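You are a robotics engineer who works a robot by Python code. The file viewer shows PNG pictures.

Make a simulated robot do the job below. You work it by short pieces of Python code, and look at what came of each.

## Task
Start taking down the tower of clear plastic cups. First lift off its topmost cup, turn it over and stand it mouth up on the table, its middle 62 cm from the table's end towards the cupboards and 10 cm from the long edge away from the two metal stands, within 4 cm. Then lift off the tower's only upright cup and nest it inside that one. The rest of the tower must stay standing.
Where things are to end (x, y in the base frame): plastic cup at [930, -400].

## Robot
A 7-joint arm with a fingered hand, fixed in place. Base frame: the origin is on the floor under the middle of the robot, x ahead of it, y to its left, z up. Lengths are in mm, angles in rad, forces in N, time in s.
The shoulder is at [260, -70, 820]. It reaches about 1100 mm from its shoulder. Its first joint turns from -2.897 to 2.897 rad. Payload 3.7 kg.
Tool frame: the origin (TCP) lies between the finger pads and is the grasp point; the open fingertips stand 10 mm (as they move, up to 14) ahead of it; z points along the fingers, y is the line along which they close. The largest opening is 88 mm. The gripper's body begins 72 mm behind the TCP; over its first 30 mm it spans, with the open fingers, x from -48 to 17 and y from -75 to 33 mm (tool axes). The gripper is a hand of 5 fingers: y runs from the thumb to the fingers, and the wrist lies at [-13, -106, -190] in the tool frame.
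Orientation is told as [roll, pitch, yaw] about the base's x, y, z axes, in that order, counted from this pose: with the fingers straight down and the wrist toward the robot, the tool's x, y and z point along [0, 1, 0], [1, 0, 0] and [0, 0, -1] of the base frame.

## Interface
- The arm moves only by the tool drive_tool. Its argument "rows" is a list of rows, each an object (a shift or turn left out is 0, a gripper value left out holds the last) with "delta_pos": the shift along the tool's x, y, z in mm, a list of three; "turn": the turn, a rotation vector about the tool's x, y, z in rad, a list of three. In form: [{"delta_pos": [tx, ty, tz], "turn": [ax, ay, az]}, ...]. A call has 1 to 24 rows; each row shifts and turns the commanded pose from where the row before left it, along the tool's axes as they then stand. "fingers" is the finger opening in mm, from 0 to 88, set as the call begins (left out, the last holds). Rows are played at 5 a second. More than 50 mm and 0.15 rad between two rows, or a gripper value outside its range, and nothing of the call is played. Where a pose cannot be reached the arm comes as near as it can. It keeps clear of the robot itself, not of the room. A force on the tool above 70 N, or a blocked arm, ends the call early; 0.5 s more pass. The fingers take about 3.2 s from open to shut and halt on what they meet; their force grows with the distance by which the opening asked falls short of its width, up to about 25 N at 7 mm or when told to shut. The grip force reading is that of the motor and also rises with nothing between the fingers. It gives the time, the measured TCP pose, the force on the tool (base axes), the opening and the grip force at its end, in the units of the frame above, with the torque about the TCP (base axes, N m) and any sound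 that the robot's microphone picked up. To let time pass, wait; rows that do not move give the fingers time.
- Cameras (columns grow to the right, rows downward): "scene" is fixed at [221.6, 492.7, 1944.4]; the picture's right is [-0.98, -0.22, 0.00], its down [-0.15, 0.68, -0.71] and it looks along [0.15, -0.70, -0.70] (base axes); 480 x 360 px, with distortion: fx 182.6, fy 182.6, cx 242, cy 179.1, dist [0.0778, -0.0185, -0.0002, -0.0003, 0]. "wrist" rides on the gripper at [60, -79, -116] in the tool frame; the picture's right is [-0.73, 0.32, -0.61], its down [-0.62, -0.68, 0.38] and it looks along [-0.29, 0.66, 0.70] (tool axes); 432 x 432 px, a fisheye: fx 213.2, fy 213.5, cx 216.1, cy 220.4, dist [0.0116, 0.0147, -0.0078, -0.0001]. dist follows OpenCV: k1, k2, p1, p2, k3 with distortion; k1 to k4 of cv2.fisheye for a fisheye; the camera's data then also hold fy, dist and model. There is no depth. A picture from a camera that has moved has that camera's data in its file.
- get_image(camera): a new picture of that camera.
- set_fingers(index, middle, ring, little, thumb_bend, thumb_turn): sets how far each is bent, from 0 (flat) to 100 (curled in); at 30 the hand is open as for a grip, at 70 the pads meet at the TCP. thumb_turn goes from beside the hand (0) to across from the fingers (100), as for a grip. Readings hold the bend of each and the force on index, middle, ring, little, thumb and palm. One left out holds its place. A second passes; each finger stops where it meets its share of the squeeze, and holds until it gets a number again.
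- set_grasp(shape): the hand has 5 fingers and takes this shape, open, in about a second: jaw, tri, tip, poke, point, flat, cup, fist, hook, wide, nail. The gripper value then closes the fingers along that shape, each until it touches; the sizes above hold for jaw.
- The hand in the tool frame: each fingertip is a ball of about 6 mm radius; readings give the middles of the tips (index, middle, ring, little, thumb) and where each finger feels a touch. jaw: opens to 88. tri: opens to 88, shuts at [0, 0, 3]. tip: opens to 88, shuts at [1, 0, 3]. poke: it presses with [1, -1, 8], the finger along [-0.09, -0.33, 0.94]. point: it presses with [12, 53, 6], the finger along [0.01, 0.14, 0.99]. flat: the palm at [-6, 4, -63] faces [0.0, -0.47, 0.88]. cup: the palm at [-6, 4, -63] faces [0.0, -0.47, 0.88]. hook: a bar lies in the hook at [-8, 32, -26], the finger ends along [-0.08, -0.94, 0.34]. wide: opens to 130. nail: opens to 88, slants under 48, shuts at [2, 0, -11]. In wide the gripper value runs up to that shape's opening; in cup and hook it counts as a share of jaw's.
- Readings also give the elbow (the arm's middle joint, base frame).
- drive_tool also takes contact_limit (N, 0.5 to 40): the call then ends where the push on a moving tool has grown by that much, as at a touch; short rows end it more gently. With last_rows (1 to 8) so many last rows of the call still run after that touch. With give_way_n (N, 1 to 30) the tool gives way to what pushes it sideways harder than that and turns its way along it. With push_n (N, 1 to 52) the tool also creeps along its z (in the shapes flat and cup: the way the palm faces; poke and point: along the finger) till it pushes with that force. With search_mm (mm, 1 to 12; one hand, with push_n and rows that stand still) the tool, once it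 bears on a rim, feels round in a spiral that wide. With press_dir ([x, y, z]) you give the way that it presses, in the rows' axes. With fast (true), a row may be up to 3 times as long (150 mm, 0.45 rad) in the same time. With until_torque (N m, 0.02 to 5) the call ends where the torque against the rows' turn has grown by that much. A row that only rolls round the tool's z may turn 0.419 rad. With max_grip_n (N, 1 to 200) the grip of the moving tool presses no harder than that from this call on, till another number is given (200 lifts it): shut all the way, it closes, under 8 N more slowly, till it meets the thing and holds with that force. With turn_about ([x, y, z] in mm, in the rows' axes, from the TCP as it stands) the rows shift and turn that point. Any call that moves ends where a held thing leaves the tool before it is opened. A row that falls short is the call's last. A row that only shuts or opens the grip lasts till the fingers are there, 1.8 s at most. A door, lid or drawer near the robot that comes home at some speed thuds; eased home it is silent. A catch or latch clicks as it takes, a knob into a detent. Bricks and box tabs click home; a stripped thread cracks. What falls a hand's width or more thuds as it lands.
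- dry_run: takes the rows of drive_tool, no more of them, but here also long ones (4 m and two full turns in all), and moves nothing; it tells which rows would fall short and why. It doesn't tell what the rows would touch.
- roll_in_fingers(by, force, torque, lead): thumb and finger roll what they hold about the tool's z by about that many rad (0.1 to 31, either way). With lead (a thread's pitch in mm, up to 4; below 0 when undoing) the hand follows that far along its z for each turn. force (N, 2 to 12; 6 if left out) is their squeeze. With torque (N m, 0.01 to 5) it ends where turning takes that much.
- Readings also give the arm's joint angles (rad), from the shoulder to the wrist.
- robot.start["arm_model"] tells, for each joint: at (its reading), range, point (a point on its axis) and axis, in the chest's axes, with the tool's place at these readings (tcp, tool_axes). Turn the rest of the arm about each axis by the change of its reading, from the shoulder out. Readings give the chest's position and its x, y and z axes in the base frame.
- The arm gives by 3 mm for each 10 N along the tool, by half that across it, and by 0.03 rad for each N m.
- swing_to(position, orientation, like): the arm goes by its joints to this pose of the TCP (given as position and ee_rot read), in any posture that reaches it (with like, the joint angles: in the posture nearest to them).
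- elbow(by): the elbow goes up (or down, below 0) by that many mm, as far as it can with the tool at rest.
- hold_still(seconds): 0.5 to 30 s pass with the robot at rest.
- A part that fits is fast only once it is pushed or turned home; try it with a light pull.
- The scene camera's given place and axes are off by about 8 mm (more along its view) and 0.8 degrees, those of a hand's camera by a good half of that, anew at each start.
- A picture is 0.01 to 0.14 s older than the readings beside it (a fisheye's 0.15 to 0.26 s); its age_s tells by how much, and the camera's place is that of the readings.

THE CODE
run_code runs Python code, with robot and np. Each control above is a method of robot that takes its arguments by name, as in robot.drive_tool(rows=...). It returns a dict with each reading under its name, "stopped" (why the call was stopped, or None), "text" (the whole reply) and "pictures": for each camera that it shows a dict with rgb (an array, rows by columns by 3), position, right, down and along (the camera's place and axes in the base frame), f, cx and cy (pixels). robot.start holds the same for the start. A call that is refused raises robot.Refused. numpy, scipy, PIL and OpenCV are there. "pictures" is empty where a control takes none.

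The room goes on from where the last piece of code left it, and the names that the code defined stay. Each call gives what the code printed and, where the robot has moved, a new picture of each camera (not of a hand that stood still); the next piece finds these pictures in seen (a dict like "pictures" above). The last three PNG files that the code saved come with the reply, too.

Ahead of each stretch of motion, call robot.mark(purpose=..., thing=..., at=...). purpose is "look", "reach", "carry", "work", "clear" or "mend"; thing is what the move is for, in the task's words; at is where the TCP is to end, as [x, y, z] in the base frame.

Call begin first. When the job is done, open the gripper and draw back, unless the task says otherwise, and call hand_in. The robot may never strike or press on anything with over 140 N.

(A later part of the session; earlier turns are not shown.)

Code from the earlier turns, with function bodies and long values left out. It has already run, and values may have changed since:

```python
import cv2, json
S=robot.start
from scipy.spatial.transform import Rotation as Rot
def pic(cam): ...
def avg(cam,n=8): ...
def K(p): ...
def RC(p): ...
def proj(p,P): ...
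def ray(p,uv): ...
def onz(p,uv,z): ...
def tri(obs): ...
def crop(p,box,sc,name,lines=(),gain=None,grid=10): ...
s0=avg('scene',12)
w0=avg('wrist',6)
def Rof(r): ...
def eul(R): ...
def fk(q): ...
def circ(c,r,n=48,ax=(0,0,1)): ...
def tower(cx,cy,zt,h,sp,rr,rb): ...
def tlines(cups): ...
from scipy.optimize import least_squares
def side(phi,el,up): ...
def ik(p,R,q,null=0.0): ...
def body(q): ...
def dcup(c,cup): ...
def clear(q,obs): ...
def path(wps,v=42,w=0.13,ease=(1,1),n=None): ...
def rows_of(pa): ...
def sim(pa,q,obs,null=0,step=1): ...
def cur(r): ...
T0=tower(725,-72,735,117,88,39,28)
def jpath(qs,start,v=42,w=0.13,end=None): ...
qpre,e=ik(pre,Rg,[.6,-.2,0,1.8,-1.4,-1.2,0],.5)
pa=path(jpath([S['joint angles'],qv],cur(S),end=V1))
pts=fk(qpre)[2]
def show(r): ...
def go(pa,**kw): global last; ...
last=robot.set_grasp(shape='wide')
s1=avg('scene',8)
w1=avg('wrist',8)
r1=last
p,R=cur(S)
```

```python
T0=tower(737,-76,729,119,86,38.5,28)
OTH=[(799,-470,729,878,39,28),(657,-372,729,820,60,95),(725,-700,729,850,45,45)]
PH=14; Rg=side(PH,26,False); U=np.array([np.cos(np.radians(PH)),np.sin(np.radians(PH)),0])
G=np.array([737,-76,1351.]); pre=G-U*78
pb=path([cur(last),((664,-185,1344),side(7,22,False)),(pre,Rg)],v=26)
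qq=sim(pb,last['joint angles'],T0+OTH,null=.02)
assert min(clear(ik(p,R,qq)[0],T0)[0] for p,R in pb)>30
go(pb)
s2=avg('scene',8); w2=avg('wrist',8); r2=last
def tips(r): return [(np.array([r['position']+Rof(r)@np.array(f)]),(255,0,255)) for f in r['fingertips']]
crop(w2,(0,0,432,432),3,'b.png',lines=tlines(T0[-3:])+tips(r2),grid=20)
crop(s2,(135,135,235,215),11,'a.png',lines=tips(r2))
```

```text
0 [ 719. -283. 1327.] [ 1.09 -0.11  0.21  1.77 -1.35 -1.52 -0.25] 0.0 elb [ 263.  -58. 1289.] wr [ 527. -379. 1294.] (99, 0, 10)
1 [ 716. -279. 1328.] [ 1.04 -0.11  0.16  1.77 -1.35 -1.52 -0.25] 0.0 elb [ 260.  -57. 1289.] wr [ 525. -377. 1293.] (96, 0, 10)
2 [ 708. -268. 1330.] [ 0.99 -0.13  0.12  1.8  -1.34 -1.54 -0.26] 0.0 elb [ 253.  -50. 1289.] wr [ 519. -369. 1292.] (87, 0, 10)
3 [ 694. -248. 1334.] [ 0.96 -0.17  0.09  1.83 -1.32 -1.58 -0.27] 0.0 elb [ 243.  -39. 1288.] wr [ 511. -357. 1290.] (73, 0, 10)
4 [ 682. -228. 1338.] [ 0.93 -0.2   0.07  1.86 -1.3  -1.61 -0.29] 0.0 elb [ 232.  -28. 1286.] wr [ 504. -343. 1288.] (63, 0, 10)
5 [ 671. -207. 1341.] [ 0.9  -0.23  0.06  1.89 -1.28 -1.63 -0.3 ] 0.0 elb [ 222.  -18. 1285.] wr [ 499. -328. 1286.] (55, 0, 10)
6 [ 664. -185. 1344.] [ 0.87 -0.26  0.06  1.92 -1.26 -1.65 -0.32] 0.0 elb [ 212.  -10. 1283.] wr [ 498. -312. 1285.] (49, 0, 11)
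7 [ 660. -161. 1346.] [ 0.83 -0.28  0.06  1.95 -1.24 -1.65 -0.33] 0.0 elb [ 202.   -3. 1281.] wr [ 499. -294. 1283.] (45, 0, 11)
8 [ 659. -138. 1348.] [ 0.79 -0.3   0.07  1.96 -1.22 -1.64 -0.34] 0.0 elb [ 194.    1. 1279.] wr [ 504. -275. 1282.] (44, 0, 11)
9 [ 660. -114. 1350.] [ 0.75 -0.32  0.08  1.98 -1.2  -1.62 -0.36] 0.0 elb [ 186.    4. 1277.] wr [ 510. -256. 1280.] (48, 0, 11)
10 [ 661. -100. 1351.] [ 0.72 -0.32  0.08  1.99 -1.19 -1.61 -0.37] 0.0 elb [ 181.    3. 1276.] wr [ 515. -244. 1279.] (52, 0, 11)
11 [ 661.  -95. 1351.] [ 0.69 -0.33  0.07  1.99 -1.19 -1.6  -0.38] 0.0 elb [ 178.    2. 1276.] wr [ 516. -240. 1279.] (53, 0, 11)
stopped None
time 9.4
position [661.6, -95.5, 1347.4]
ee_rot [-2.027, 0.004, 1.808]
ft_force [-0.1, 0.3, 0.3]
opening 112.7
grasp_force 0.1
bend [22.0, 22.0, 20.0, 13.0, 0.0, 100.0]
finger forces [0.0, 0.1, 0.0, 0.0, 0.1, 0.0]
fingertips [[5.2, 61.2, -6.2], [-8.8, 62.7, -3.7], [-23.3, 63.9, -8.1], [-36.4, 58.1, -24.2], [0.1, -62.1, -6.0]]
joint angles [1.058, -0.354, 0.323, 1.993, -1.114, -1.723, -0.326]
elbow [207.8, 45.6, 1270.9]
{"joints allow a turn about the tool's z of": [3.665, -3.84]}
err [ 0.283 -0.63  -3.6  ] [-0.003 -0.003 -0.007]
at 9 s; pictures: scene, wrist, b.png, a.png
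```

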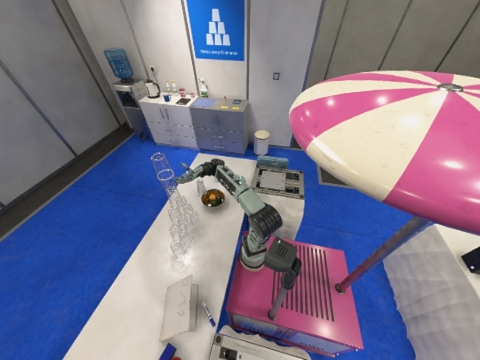

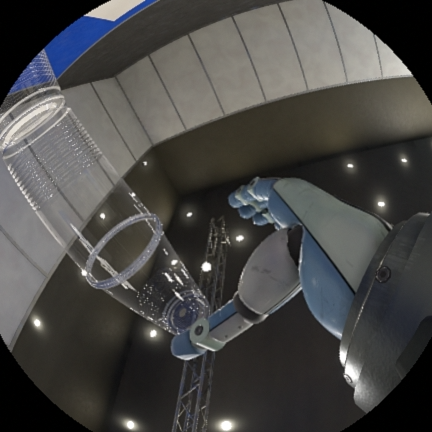

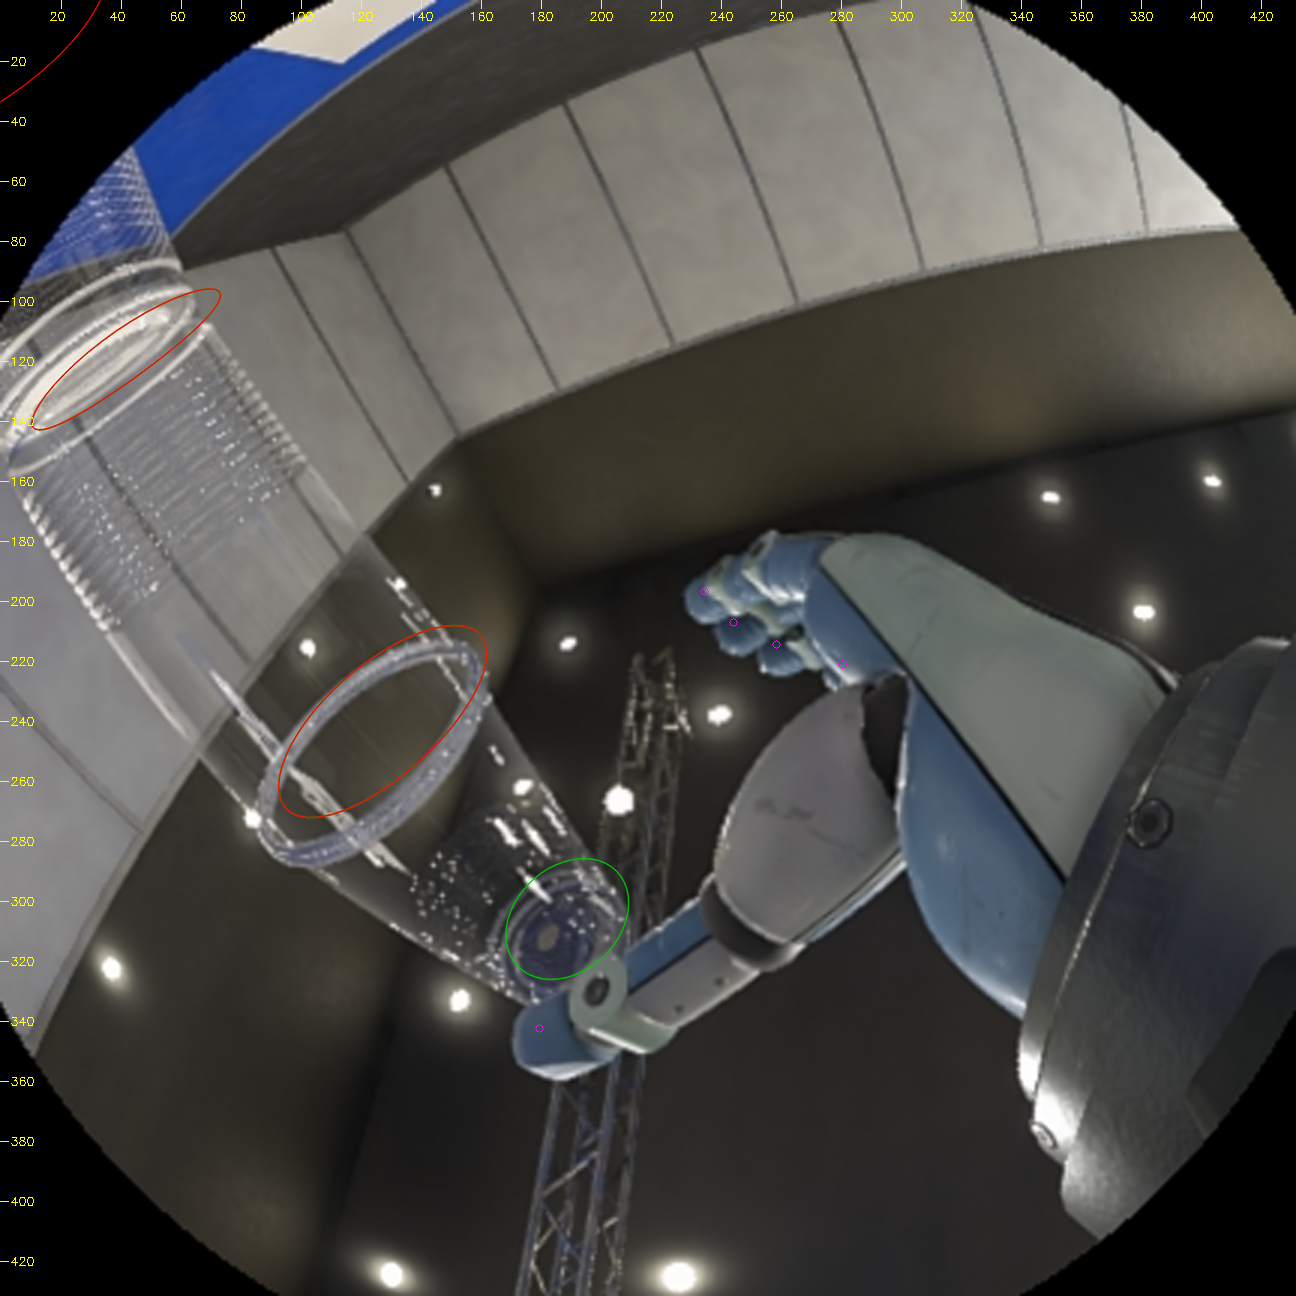

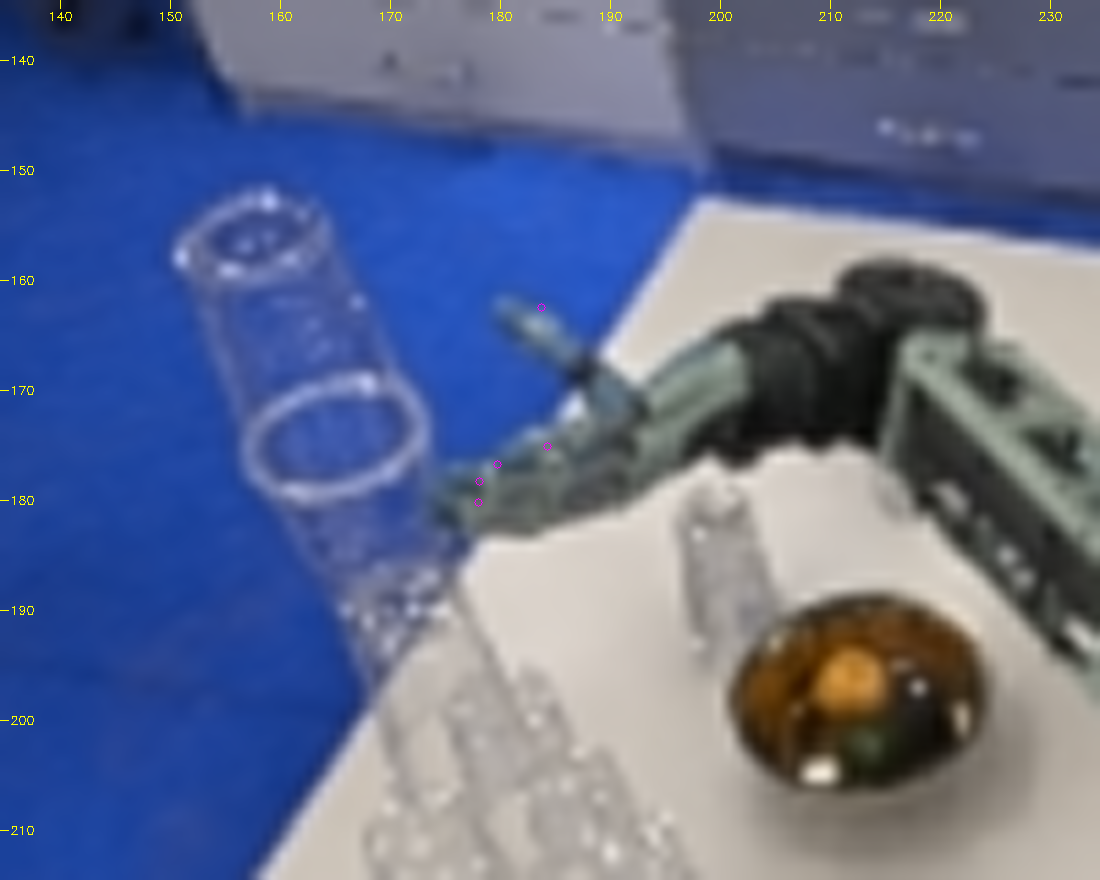

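```python
crop(w2,(70,195,220,345),8,'a.png')
crop(w2,(215,170,295,240),14,'b.png',gain=(0,180))
crop(w0,(205,180,285,250),14,'c.png',gain=(0,200))
p,R=cur(r2); print(R.T@(w2['position']-p), RC(w2)@R)
for r in (S,r1,r2):
    p,R=cur(r); f=fk(r['joint angles']); print(f[0]-p,Rot.from_matrix(f[1]@R.T).as_rotvec())
for i in range(3):
    g=robot.get_image(camera='wrist'); print(g.get('position'),g['pictures']['wrist']['position'],g.get('time'))
```

```text
[  57.157  -78.084 -115.769] [[-0.726  0.322 -0.607]
 [-0.623 -0.681  0.384]
 [-0.29   0.657  0.695]]
[-0.58   1.781  1.262] [-0.001  0.     0.001]
[-1.299  0.039  1.427] [-0.001 -0.001 -0.002]
[-1.334  1.189  2.583] [-0.003  0.001  0.002]
None [ 603.5 -190.3 1245.4] None
None [ 603.5 -190.3 1245.4] None
None [ 603.5 -190.3 1245.4] None
at 9 s; pictures: a.png, b.png, c.png
```

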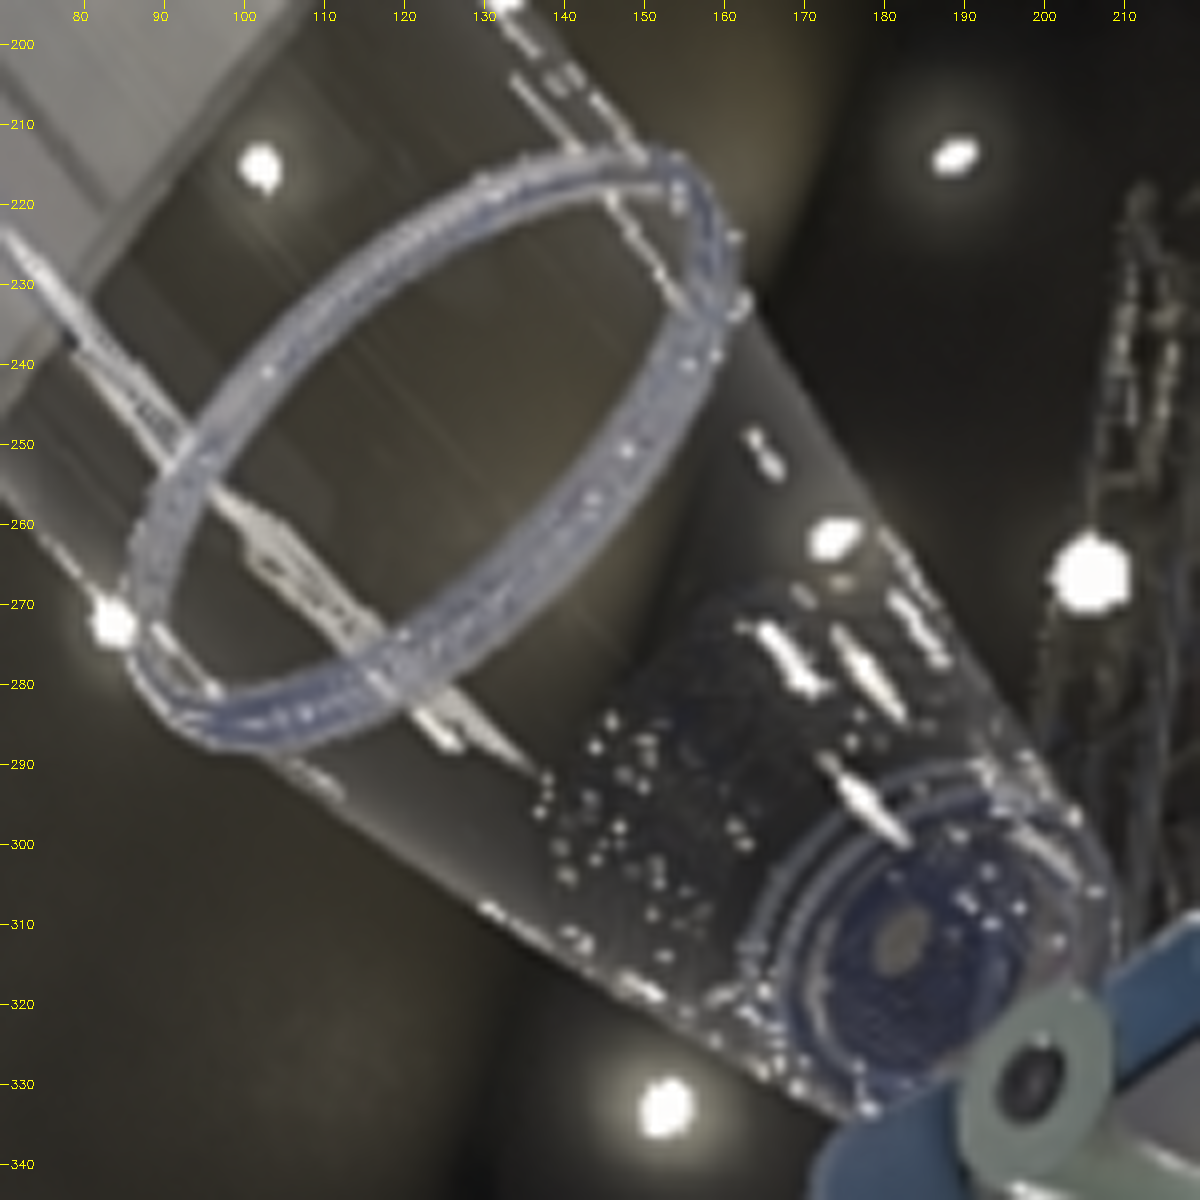

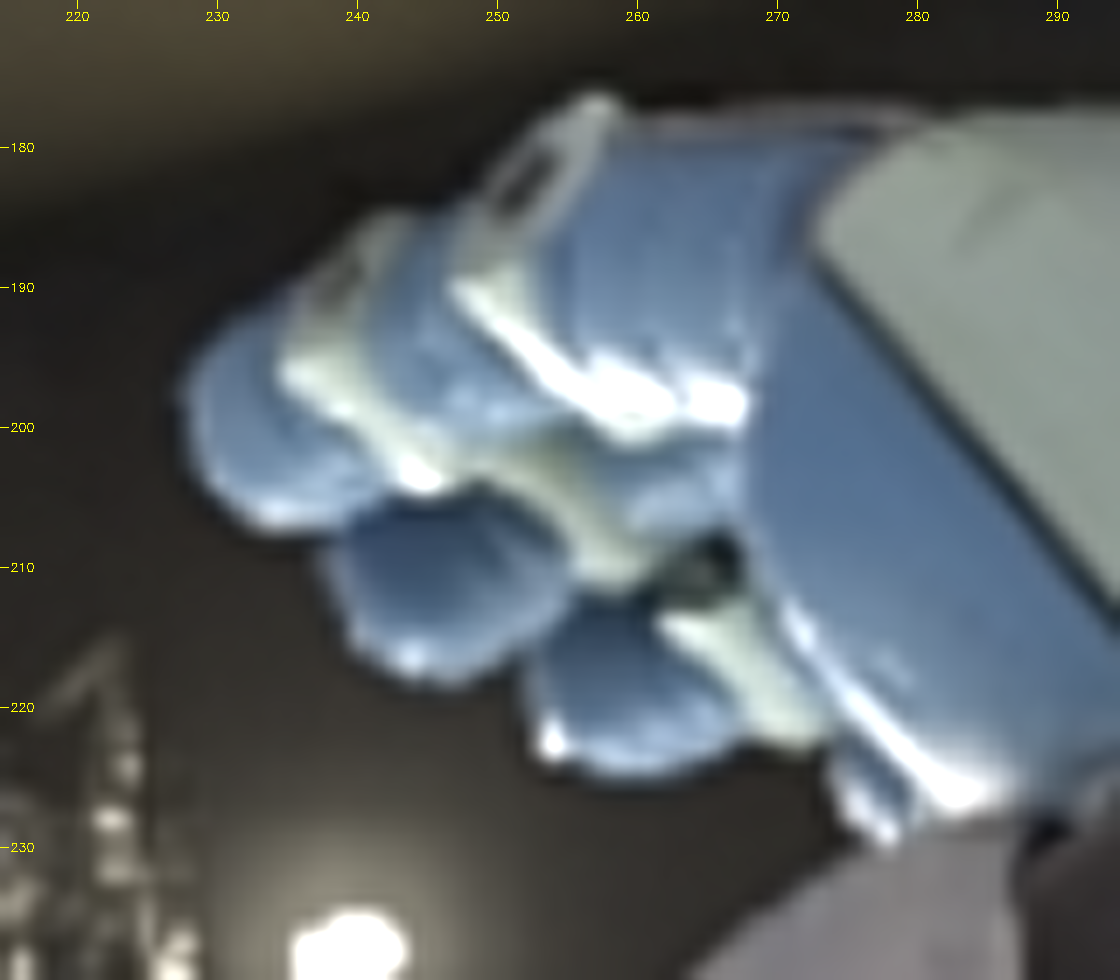

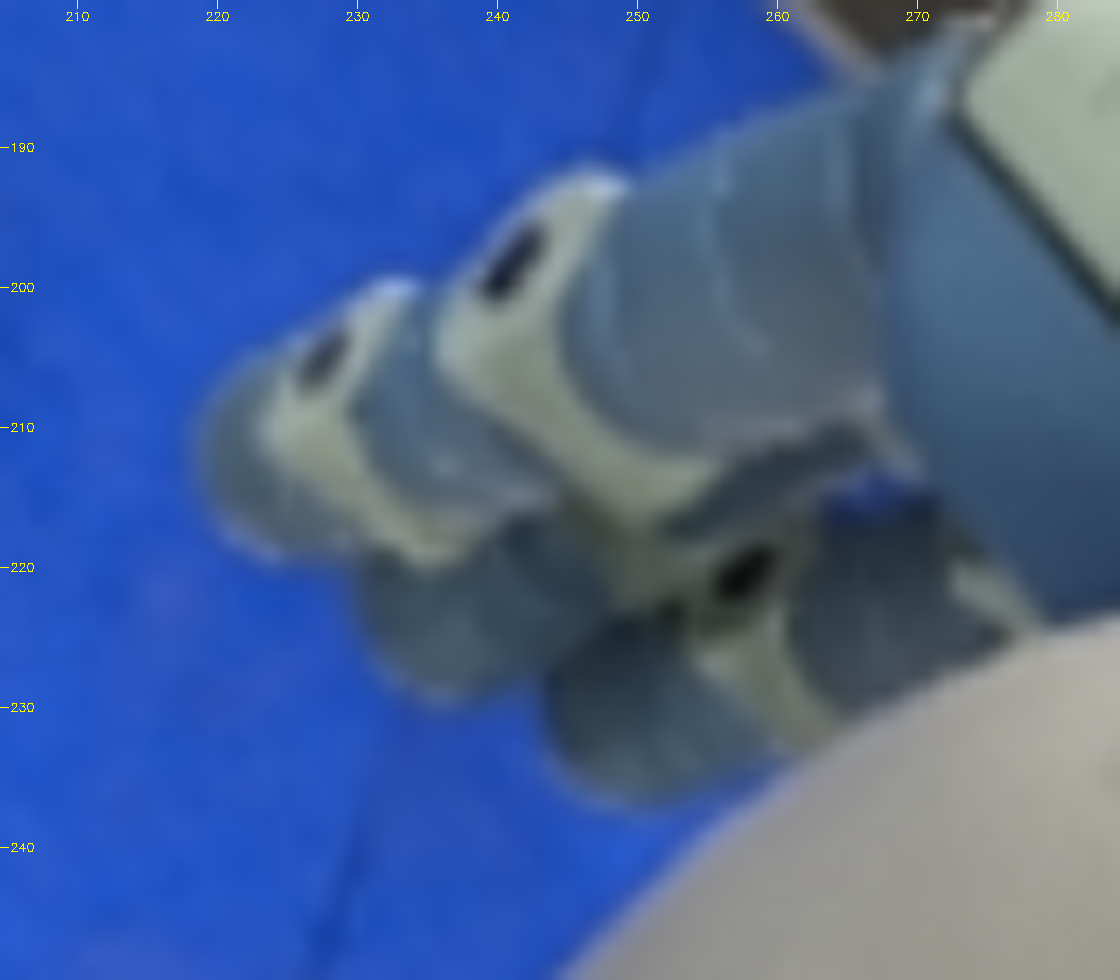

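```python
MC=np.array([59.3,-78.2,-116.2]); MR=Rot.from_matrix([RC(w)@Rof(r) for w,r in((w0,S),(w1,r1),(w2,r2))]).mean().as_matrix()
def mk(p,pos,M):
    q=dict(p); q['position']=pos; q['right'],q['down'],q['along']=M; return q
def toolpose(w,r):
    Rc=RC(w).T@MR; pc=w['position']-Rc@MC; p,R=cur(r)
    return (p+pc)/2, Rot.from_matrix([Rc,R]).mean().as_matrix()
def camtool(x): return mk(w0,MC+x[:3],MR@Rot.from_rotvec(x[3:6]).as_matrix())
def wcam(w,r,x,n=np.zeros(6)):
    p,R=toolpose(w,r); p=p+n[:3]; R=Rot.from_rotvec(n[3:]).as_matrix()@R
    return mk(w,p+R@(MC+x[:3]),MR@Rot.from_rotvec(x[3:6]).as_matrix()@R.T)
def scam(s,x): return mk(s,s['position']+x[6:9],RC(s)@Rot.from_rotvec(x[9:12]).as_matrix())
def cdist(p,c,r,uv,ax=(0,0,1)):
    q=proj(p,circ(c,r,180,ax)); a=q[:-1]; b=q[1:]-a; out=[]
    for u in np.array(uv,float):
        t=np.clip(((u-a)*b).sum(1)/(b*b).sum(1),0,1); e=u-a-t[:,None]*b; d=np.linalg.norm(e,axis=1); i=d.argmin()
        out.append(d[i]*np.sign(b[i,0]*e[i,1]-b[i,1]*e[i,0]))
    return np.array(out)
def un(pts,x0,y0,sc): return (np.array(pts,float)+.5)/sc-.5+[x0,y0]
rim2=un([(640,170),(560,175),(490,197),(400,250),(300,335),(230,420),(170,520),(148,600),(152,680),(215,720),(305,713),(400,675),(500,605),(590,515),(660,405),(705,310),(714,250),(695,190)],70,195,8)
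rim1=un([(800,745),(700,780),(600,843),(530,915),(506,965),(550,978),(650,945),(750,895),(830,835),(872,785),(850,748)],170,35,8)
rimS=un([(248,455),(270,415),(320,388),(368,383),(410,400),(422,430),(395,465),(350,485),(297,492),(260,480)],135,135,11)
tipobs=[(S['fingertips'][0],(225.8,212.2)),(S['fingertips'][1],(237,223)),(S['fingertips'][2],(250.3,230.5)),(S['fingertips'][4],(184.8,327.8)),
 (r2['fingertips'][0],(234.8,199.8)),(r2['fingertips'][1],(245.3,211.3)),(r2['fingertips'][2],(258.8,218.5)),(r2['fingertips'][4],(183,346.5))]
def res(x,full=False):
    c=x[12:15]; rr,h=x[15:17]; n1,n2=x[17:23],x[23:29]; ct=camtool(x); a=wcam(w1,r1,x,n1); b=wcam(w2,r2,x,n2); s=scam(s2,x)
    Z=np.array([0,0,1.])
    o=dict(pw=x[:3]/3,pr=x[3:6]/.006,ps=x[6:9]/8,psr=x[9:12]/.012,n=np.r_[n1[:3],n2[:3]]/1.0,nr=np.r_[n1[3:],n2[3:]]/.002,
     tips=np.concatenate([proj(ct,f)[0]-uv for f,uv in tipobs])/1.2,
     rim1=cdist(a,c,rr,rim1)/.5,rim2=cdist(b,c,rr,rim2)/.5,rimS=cdist(s,c,rr,rimS)/.4,
     b1=(proj(a,c-h*Z)[0]-(206.5,69.3))/1,b2=(proj(b,c-h*Z)[0]-(31.5,121))/2,bS=(proj(s,c-h*Z)[0]-(171,190))/.7,tS=(proj(s,c+h*Z)[0]-(157.2,155.8))/.7,
     t2=(proj(b,c+(h-3)*Z)[0]-(186,313))/3,
     ts=np.concatenate([proj(s,cur(r)[0]+Rof(r)@r['fingertips'][i])[0]-uv for r,i,uv in((S,4,(155.8,183.6)),(r1,4,(190.3,145.5)),(r2,4,(180.8,162.6)),(S,0,(141.3,182.5)))])/.7)
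    return o if full else np.concatenate(list(o.values()))
x0=np.r_[np.zeros(12),737,-80,1324,37,119,np.zeros(12)]
f=least_squares(res,x0,x_scale=np.r_[[1]*3,[.003]*3,[1]*3,[.003]*3,[1]*5,[1]*3,[.003]*3,[1]*3,[.003]*3]); X=f.x
print(X); print(np.sqrt(np.diag(np.linalg.inv(f.jac.T@f.jac))))
for k,v in res(X,True).items(): print(k,v.round(1))
print(toolpose(w2,r2)[0],r2['position'])
c=X[12:15];h=X[16]
T0=tower(c[0],c[1],c[2]-5*h,h,86,X[15],27)
crop(wcam(w2,r2,X,X[23:29]),(0,60,300,380),4,'b.png',lines=tlines(T0[-3:]),grid=20)
crop(scam(s2,X),(135,140,225,280),9,'a.png',lines=tlines(T0)+tips(r2))
crop(wcam(w0,S,X),(0,332,100,432),8,'c.png',lines=tlines(T0[:2]))
```

```text
[   1.544    1.547   -0.534    0.001    0.004   -0.007   -1.685   -4.999    1.148    0.005   -0.009    0.006  729.04   -91.027 1319.005   36.8
  114.859   -0.174    0.163   -0.703   -0.      -0.       0.       0.136    0.24     0.257    0.001   -0.       0.   ]
[0.744 0.692 0.985 0.004 0.004 0.003 5.615 6.406 6.117 0.006 0.006 0.007 1.151 1.411 1.086 0.344 1.188 0.847 0.941 0.798 0.002 0.002 0.002 0.862
 0.877 0.808 0.002 0.002 0.002]
pw [ 0.5  0.5 -0.2]
pr [ 0.2  0.6 -1.1]
ps [-0.2 -0.6  0.1]
psr [ 0.4 -0.7  0.5]
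n [-0.2  0.2 -0.7  0.1  0.2  0.3]
nr [-0.  -0.1  0.1  0.4 -0.1  0. ]
tips [ 0.2  0.9  0.4  0.2 -0.4  0.7  0.4  0.1  0.5  0.2 -0.4 -0.8  0.3 -0.7 -0.6 -0.2]
rim1 [-0.6 -1.5 -1.   0.9  0.5  0.   0.2 -0.6 -0.4  0.1  1.8]
rim2 [ 0.4 -0.1 -1.  -0.7 -0.3  0.5  0.4  0.8 -0.8  0.3  0.1 -0.8 -1.1 -0.8  1.4  0.8  0.5 -0.8]
rimS [-0.3 -0.5 -0.2 -0.2 -0.4  0.3 -0.1 -0.5 -0.   0.3]
b1 [ 0.4 -0.2]
b2 [-1.2  0.7]
bS [ 0.2 -0.3]
tS [ 0.6 -0.5]
t2 [ 0.1 -0.1]
ts [ 0.5  0.9 -1.1 -0.1  0.2  1.3  0.4  0. ]
[ 661.266  -95.493 1348.471] [661.6, -95.5, 1347.4]
at 9 s; pictures: b.png, a.png, c.png
```

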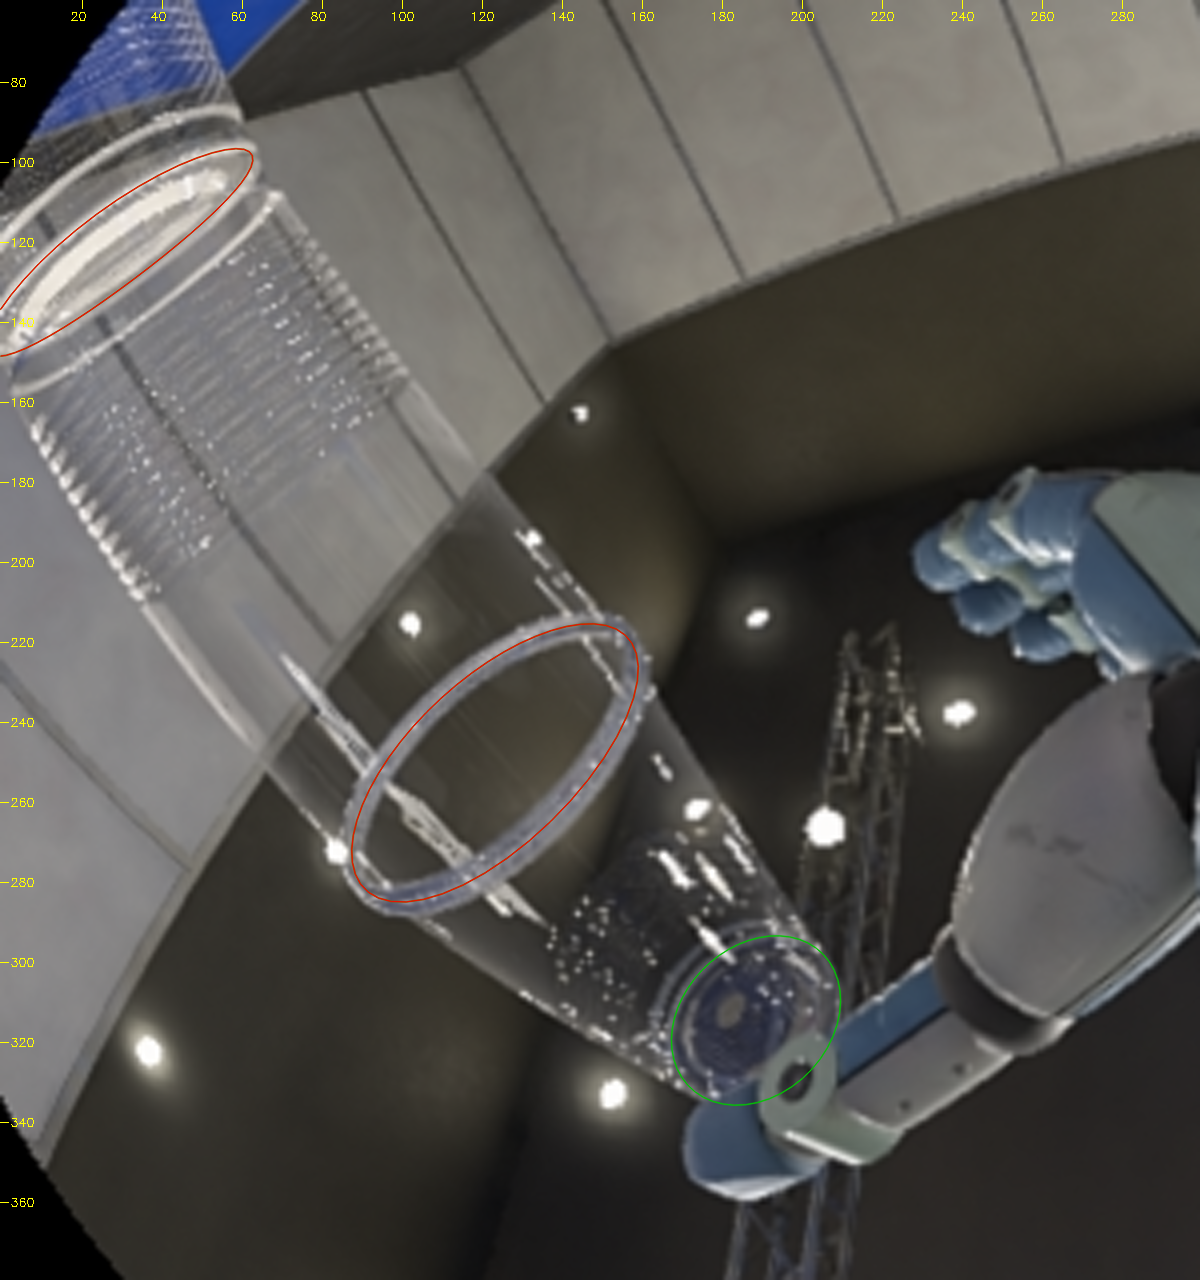

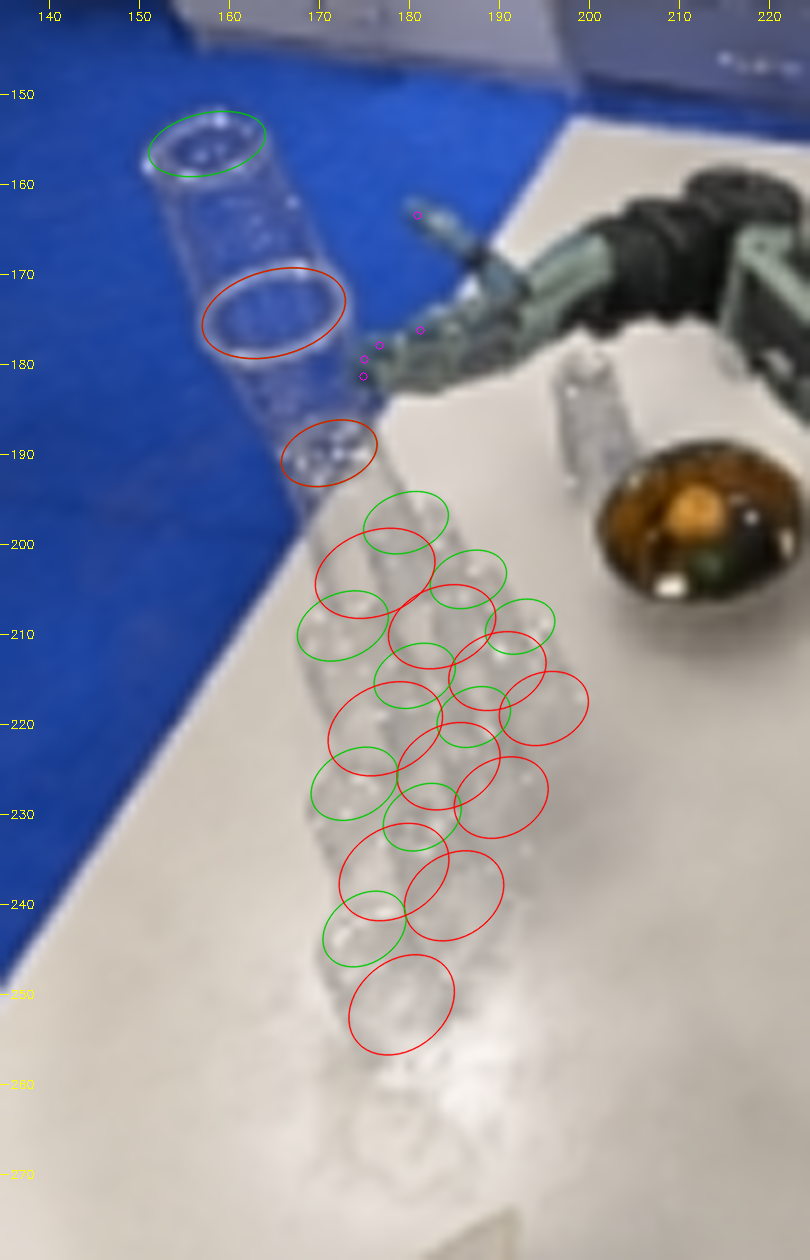

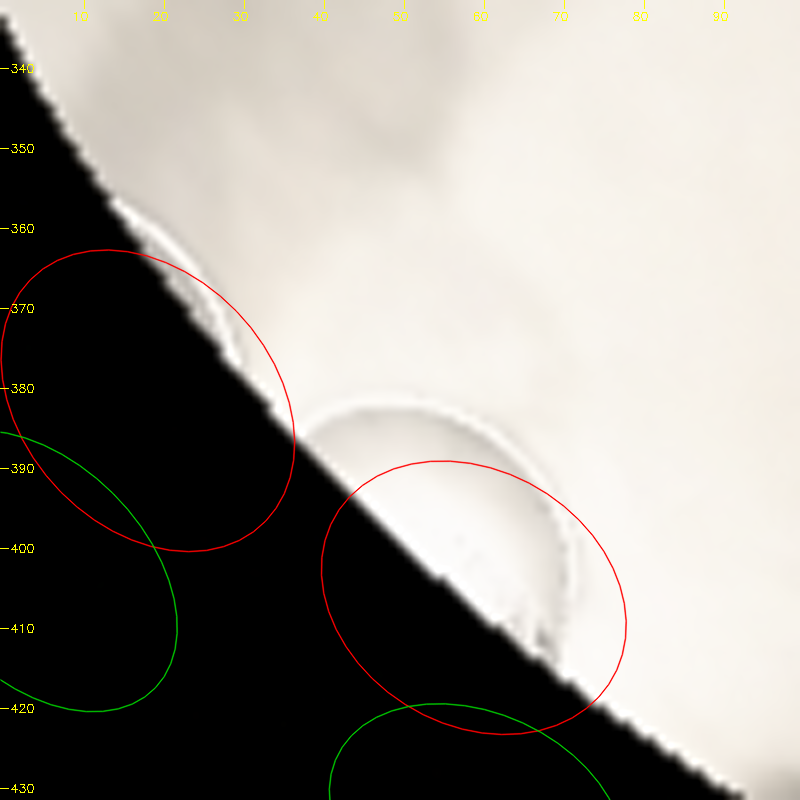

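```python
def edge_pts(p,P0,P1,n,w=5):
    # subpixel blue/white edge near the projected line
    im=p['rgb']; f=im[...,0].astype(np.float32); out=[]
    for t in np.linspace(0,1,n):
        P=np.array(P0)*(1-t)+np.array(P1)*t; a,b=proj(p,[P,P+(np.array(P1)-P0)*.001]); d=(b-a)/np.linalg.norm(b-a); nn=np.array([-d[1],d[0]])
        s=np.linspace(-w,w,101); q=(a+s[:,None]*nn).astype(np.float32); v=cv2.remap(f,q[None,:,0],q[None,:,1],cv2.INTER_LINEAR)[0]
        if abs(v[0]-v[-1])<100: continue
        m=(v[:10].mean()+v[-10:].mean())/2; out.append(q[np.abs(v-m).argmin()])
    return np.array(out)
eW=edge_pts(wcam(w0,S,X),(1032,150,735),(1032,-300,735),8); eW=np.r_[eW,edge_pts(wcam(w0,S,X),(1032,-520,735),(1032,-950,735),5)]
eS=edge_pts(scam(s0,X),(1025,550,735),(1025,-150,735),10); eS=np.r_[eS,edge_pts(scam(s2,X),(1025,-820,735),(1025,-980,735),3)]
br0=un([(330,418),(385,400),(450,408),(510,440),(555,490),(575,560),(565,630)],0,332,8)
br1=un([(120,205),(170,240),(210,290),(235,355)],0,332,8)
def res2(x,full=False):
    o=res(x[:29],True); zt=x[14]-5*x[16]; ex,ey,ang=x[29:32]; a=wcam(w0,S,x,x[32:38]); s=scam(s0,x)
    o['n0']=np.r_[x[32:35],x[35:38]/.002]; o['e']=np.array([(ex-1030)/4,(ey+1020)/5,ang/.01])
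    for nm,cam,e,sg in(('eW',a,eW,2),('eS',s,eS,5)):
        P=onz(cam,e,zt); o[nm]=(P[:,0]-ex-ang*(P[:,1]+400))/sg
    C=[ex+ang*(ey+400),ey,zt]; o['cw']=(proj(a,C)[0]-(313.3,376.3))/.7; o['cs']=(proj(s,C)[0]-(198.4,152.4))/.6
    o['br0']=cdist(a,(x[38],x[39],zt),x[15],br0)/.5;o['br1']=cdist(a,(x[40],x[41],zt),x[15],br1)/.5
    o['row']=np.array([x[38]-x[12],x[40]-x[12],x[41]+(x[41]-x[39])/2-x[13]])/5
    return o if full else np.concatenate(list(o.values()))
sc=np.r_[[1]*3,[.003]*3,[1]*3,[.003]*3,[1]*5,[1]*3,[.003]*3,[1]*3,[.003]*3,1,1,.003,[1]*3,[.003]*3,[1]*4]
f=least_squares(res2,np.r_[X,1030,-1020,0,np.zeros(6),730,-208,730,-125],x_scale=sc); X2=f.x
print(X2); print('table',X2[14]-5*X2[16])
for k,v in res2(X2,True).items(): print(k,v.round(1))
```

```text
[    1.558     1.869    -0.492    -0.002     0.006    -0.005    -2.559    -4.437    -0.686    -0.        0.001     0.012   730.337   -89.807
  1319.76     37.051   115.675    -0.216    -0.008    -0.453     0.        0.        0.        0.244     0.733     0.05      0.001     0.
     0.     1029.95  -1021.417    -0.       -0.519    -0.512    -0.178    -0.001     0.001     0.001   733.975  -207.306   730.147  -120.046]
table 741.3872784645132
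pw [ 0.5  0.6 -0.2]
pr [-0.3  1.  -0.9]
ps [-0.3 -0.6 -0.1]
psr [-0.   0.1  1. ]
n [-0.2 -0.  -0.5  0.2  0.7  0.1]
nr [0.1 0.  0.1 0.4 0.  0.1]
tips [ 0.3  0.8  0.5  0.1 -0.3  0.7  0.2  0.   0.6  0.  -0.3 -0.9  0.4 -0.8 -0.9 -0.2]
rim1 [-0.7 -1.5 -0.9  1.   0.6  0.   0.2 -0.6 -0.3  0.2  1.7]
rim2 [ 0.3 -0.1 -0.9 -0.6 -0.2  0.6  0.4  0.8 -1.   0.1  0.1 -0.8 -1.  -0.7  1.4  0.8  0.4 -1. ]
rimS [-0.4 -0.5 -0.2 -0.3 -0.5  0.2 -0.1 -0.6 -0.3 -0. ]
b1 [ 0.5 -0.5]
b2 [-1.1  0.7]
bS [ 0.6 -0.2]
tS [ 0.  -0.7]
t2 [ 0.  -0.2]
ts [ 1.4  1.1 -1.  -0.5  0.5  1.1  1.3  0.5]
n0 [-0.5 -0.5 -0.2 -0.3  0.3  0.3]
e [-0.  -0.3 -0. ]
eW [ 0.   0.1 -0.   0.2  0.1  0.  -0.   0.1  0.2  0.1  0.1  0.1  0.2]
eS [-0.2 -0.1 -0.1 -0.2 -0.1 -0.2 -0.2 -0.1 -0.1 -0.2  0.1 -0.3  0.1]
cw [ 0.  -0.6]
cs [-0.7 -0.1]
br0 [-0.5  0.2  0.4  0.4  0.1 -1.   0.7]
br1 [ 0.5  0.1 -0.3 -0.7]
row [ 0.7 -0.   2.7]
at 9 s; pictures: none, as the robot has not moved
```

```python
X=X2; c=X[12:15].copy(); h=X[16]; RR=X[15]
T0=tower(c[0],c[1],c[2]-5*h,h,82,38.5,27)
G=np.array([c[0],c[1],c[2]+28])-U*1.0
robot.mark(purpose='reach',thing='topmost cup',at=G.round().tolist())
p,R=toolpose(w2,r2)
pc=path([(p,R),(G-U*30,Rg),(G,Rg)],v=13)
print([a.round().tolist() for a,b in pc])
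go(pc,fingers=102)
s3=avg('scene',8); w3=avg('wrist',8); r3=last
crop(wcam(w3,r3,X),(0,0,432,432),3,'b.png',lines=[circ(c,RR),circ(c-[0,0,h],27),circ(c+[0,0,h],27)]+tips(r3),grid=20)
crop(w3,(130,190,300,360),7,'c.png')
crop(scam(s3,X),(135,135,235,215),11,'a.png',lines=tips(r3))
```

```text
[[661.0, -95.0, 1348.0], [664.0, -96.0, 1348.0], [671.0, -97.0, 1348.0], [683.0, -98.0, 1348.0], [696.0, -98.0, 1348.0], [708.0, -96.0, 1348.0], [720.0, -93.0, 1348.0], [727.0, -91.0, 1348.0], [729.0, -90.0, 1348.0]]
stopped None
time 11.2
position [729.5, -87.3, 1348.4]
ee_rot [-2.024, 0.006, 1.817]
ft_force [-0.5, -0.3, -0.4]
opening 101.9
grasp_force 0.1
bend [26.0, 25.0, 24.0, 19.0, 1.0, 99.0]
finger forces [0.0, 0.0, 0.0, 0.1, 0.0, 0.1]
fingertips [[5.6, 57.0, -1.9], [-8.9, 57.2, -0.4], [-23.3, 57.0, -3.8], [-35.9, 55.3, -21.6], [0.2, -57.3, -3.2]]
joint angles [1.011, -0.227, 0.433, 1.89, -1.121, -1.587, -0.405]
elbow [239.5, -1.5, 1282.3]
{"joints allow a turn about the tool's z of": [6.283, -3.665]}
err [0.133 2.749 0.64 ] [-0.006 -0.001  0.002]
at 11 s; pictures: scene, wrist, b.png, c.png, a.png
```

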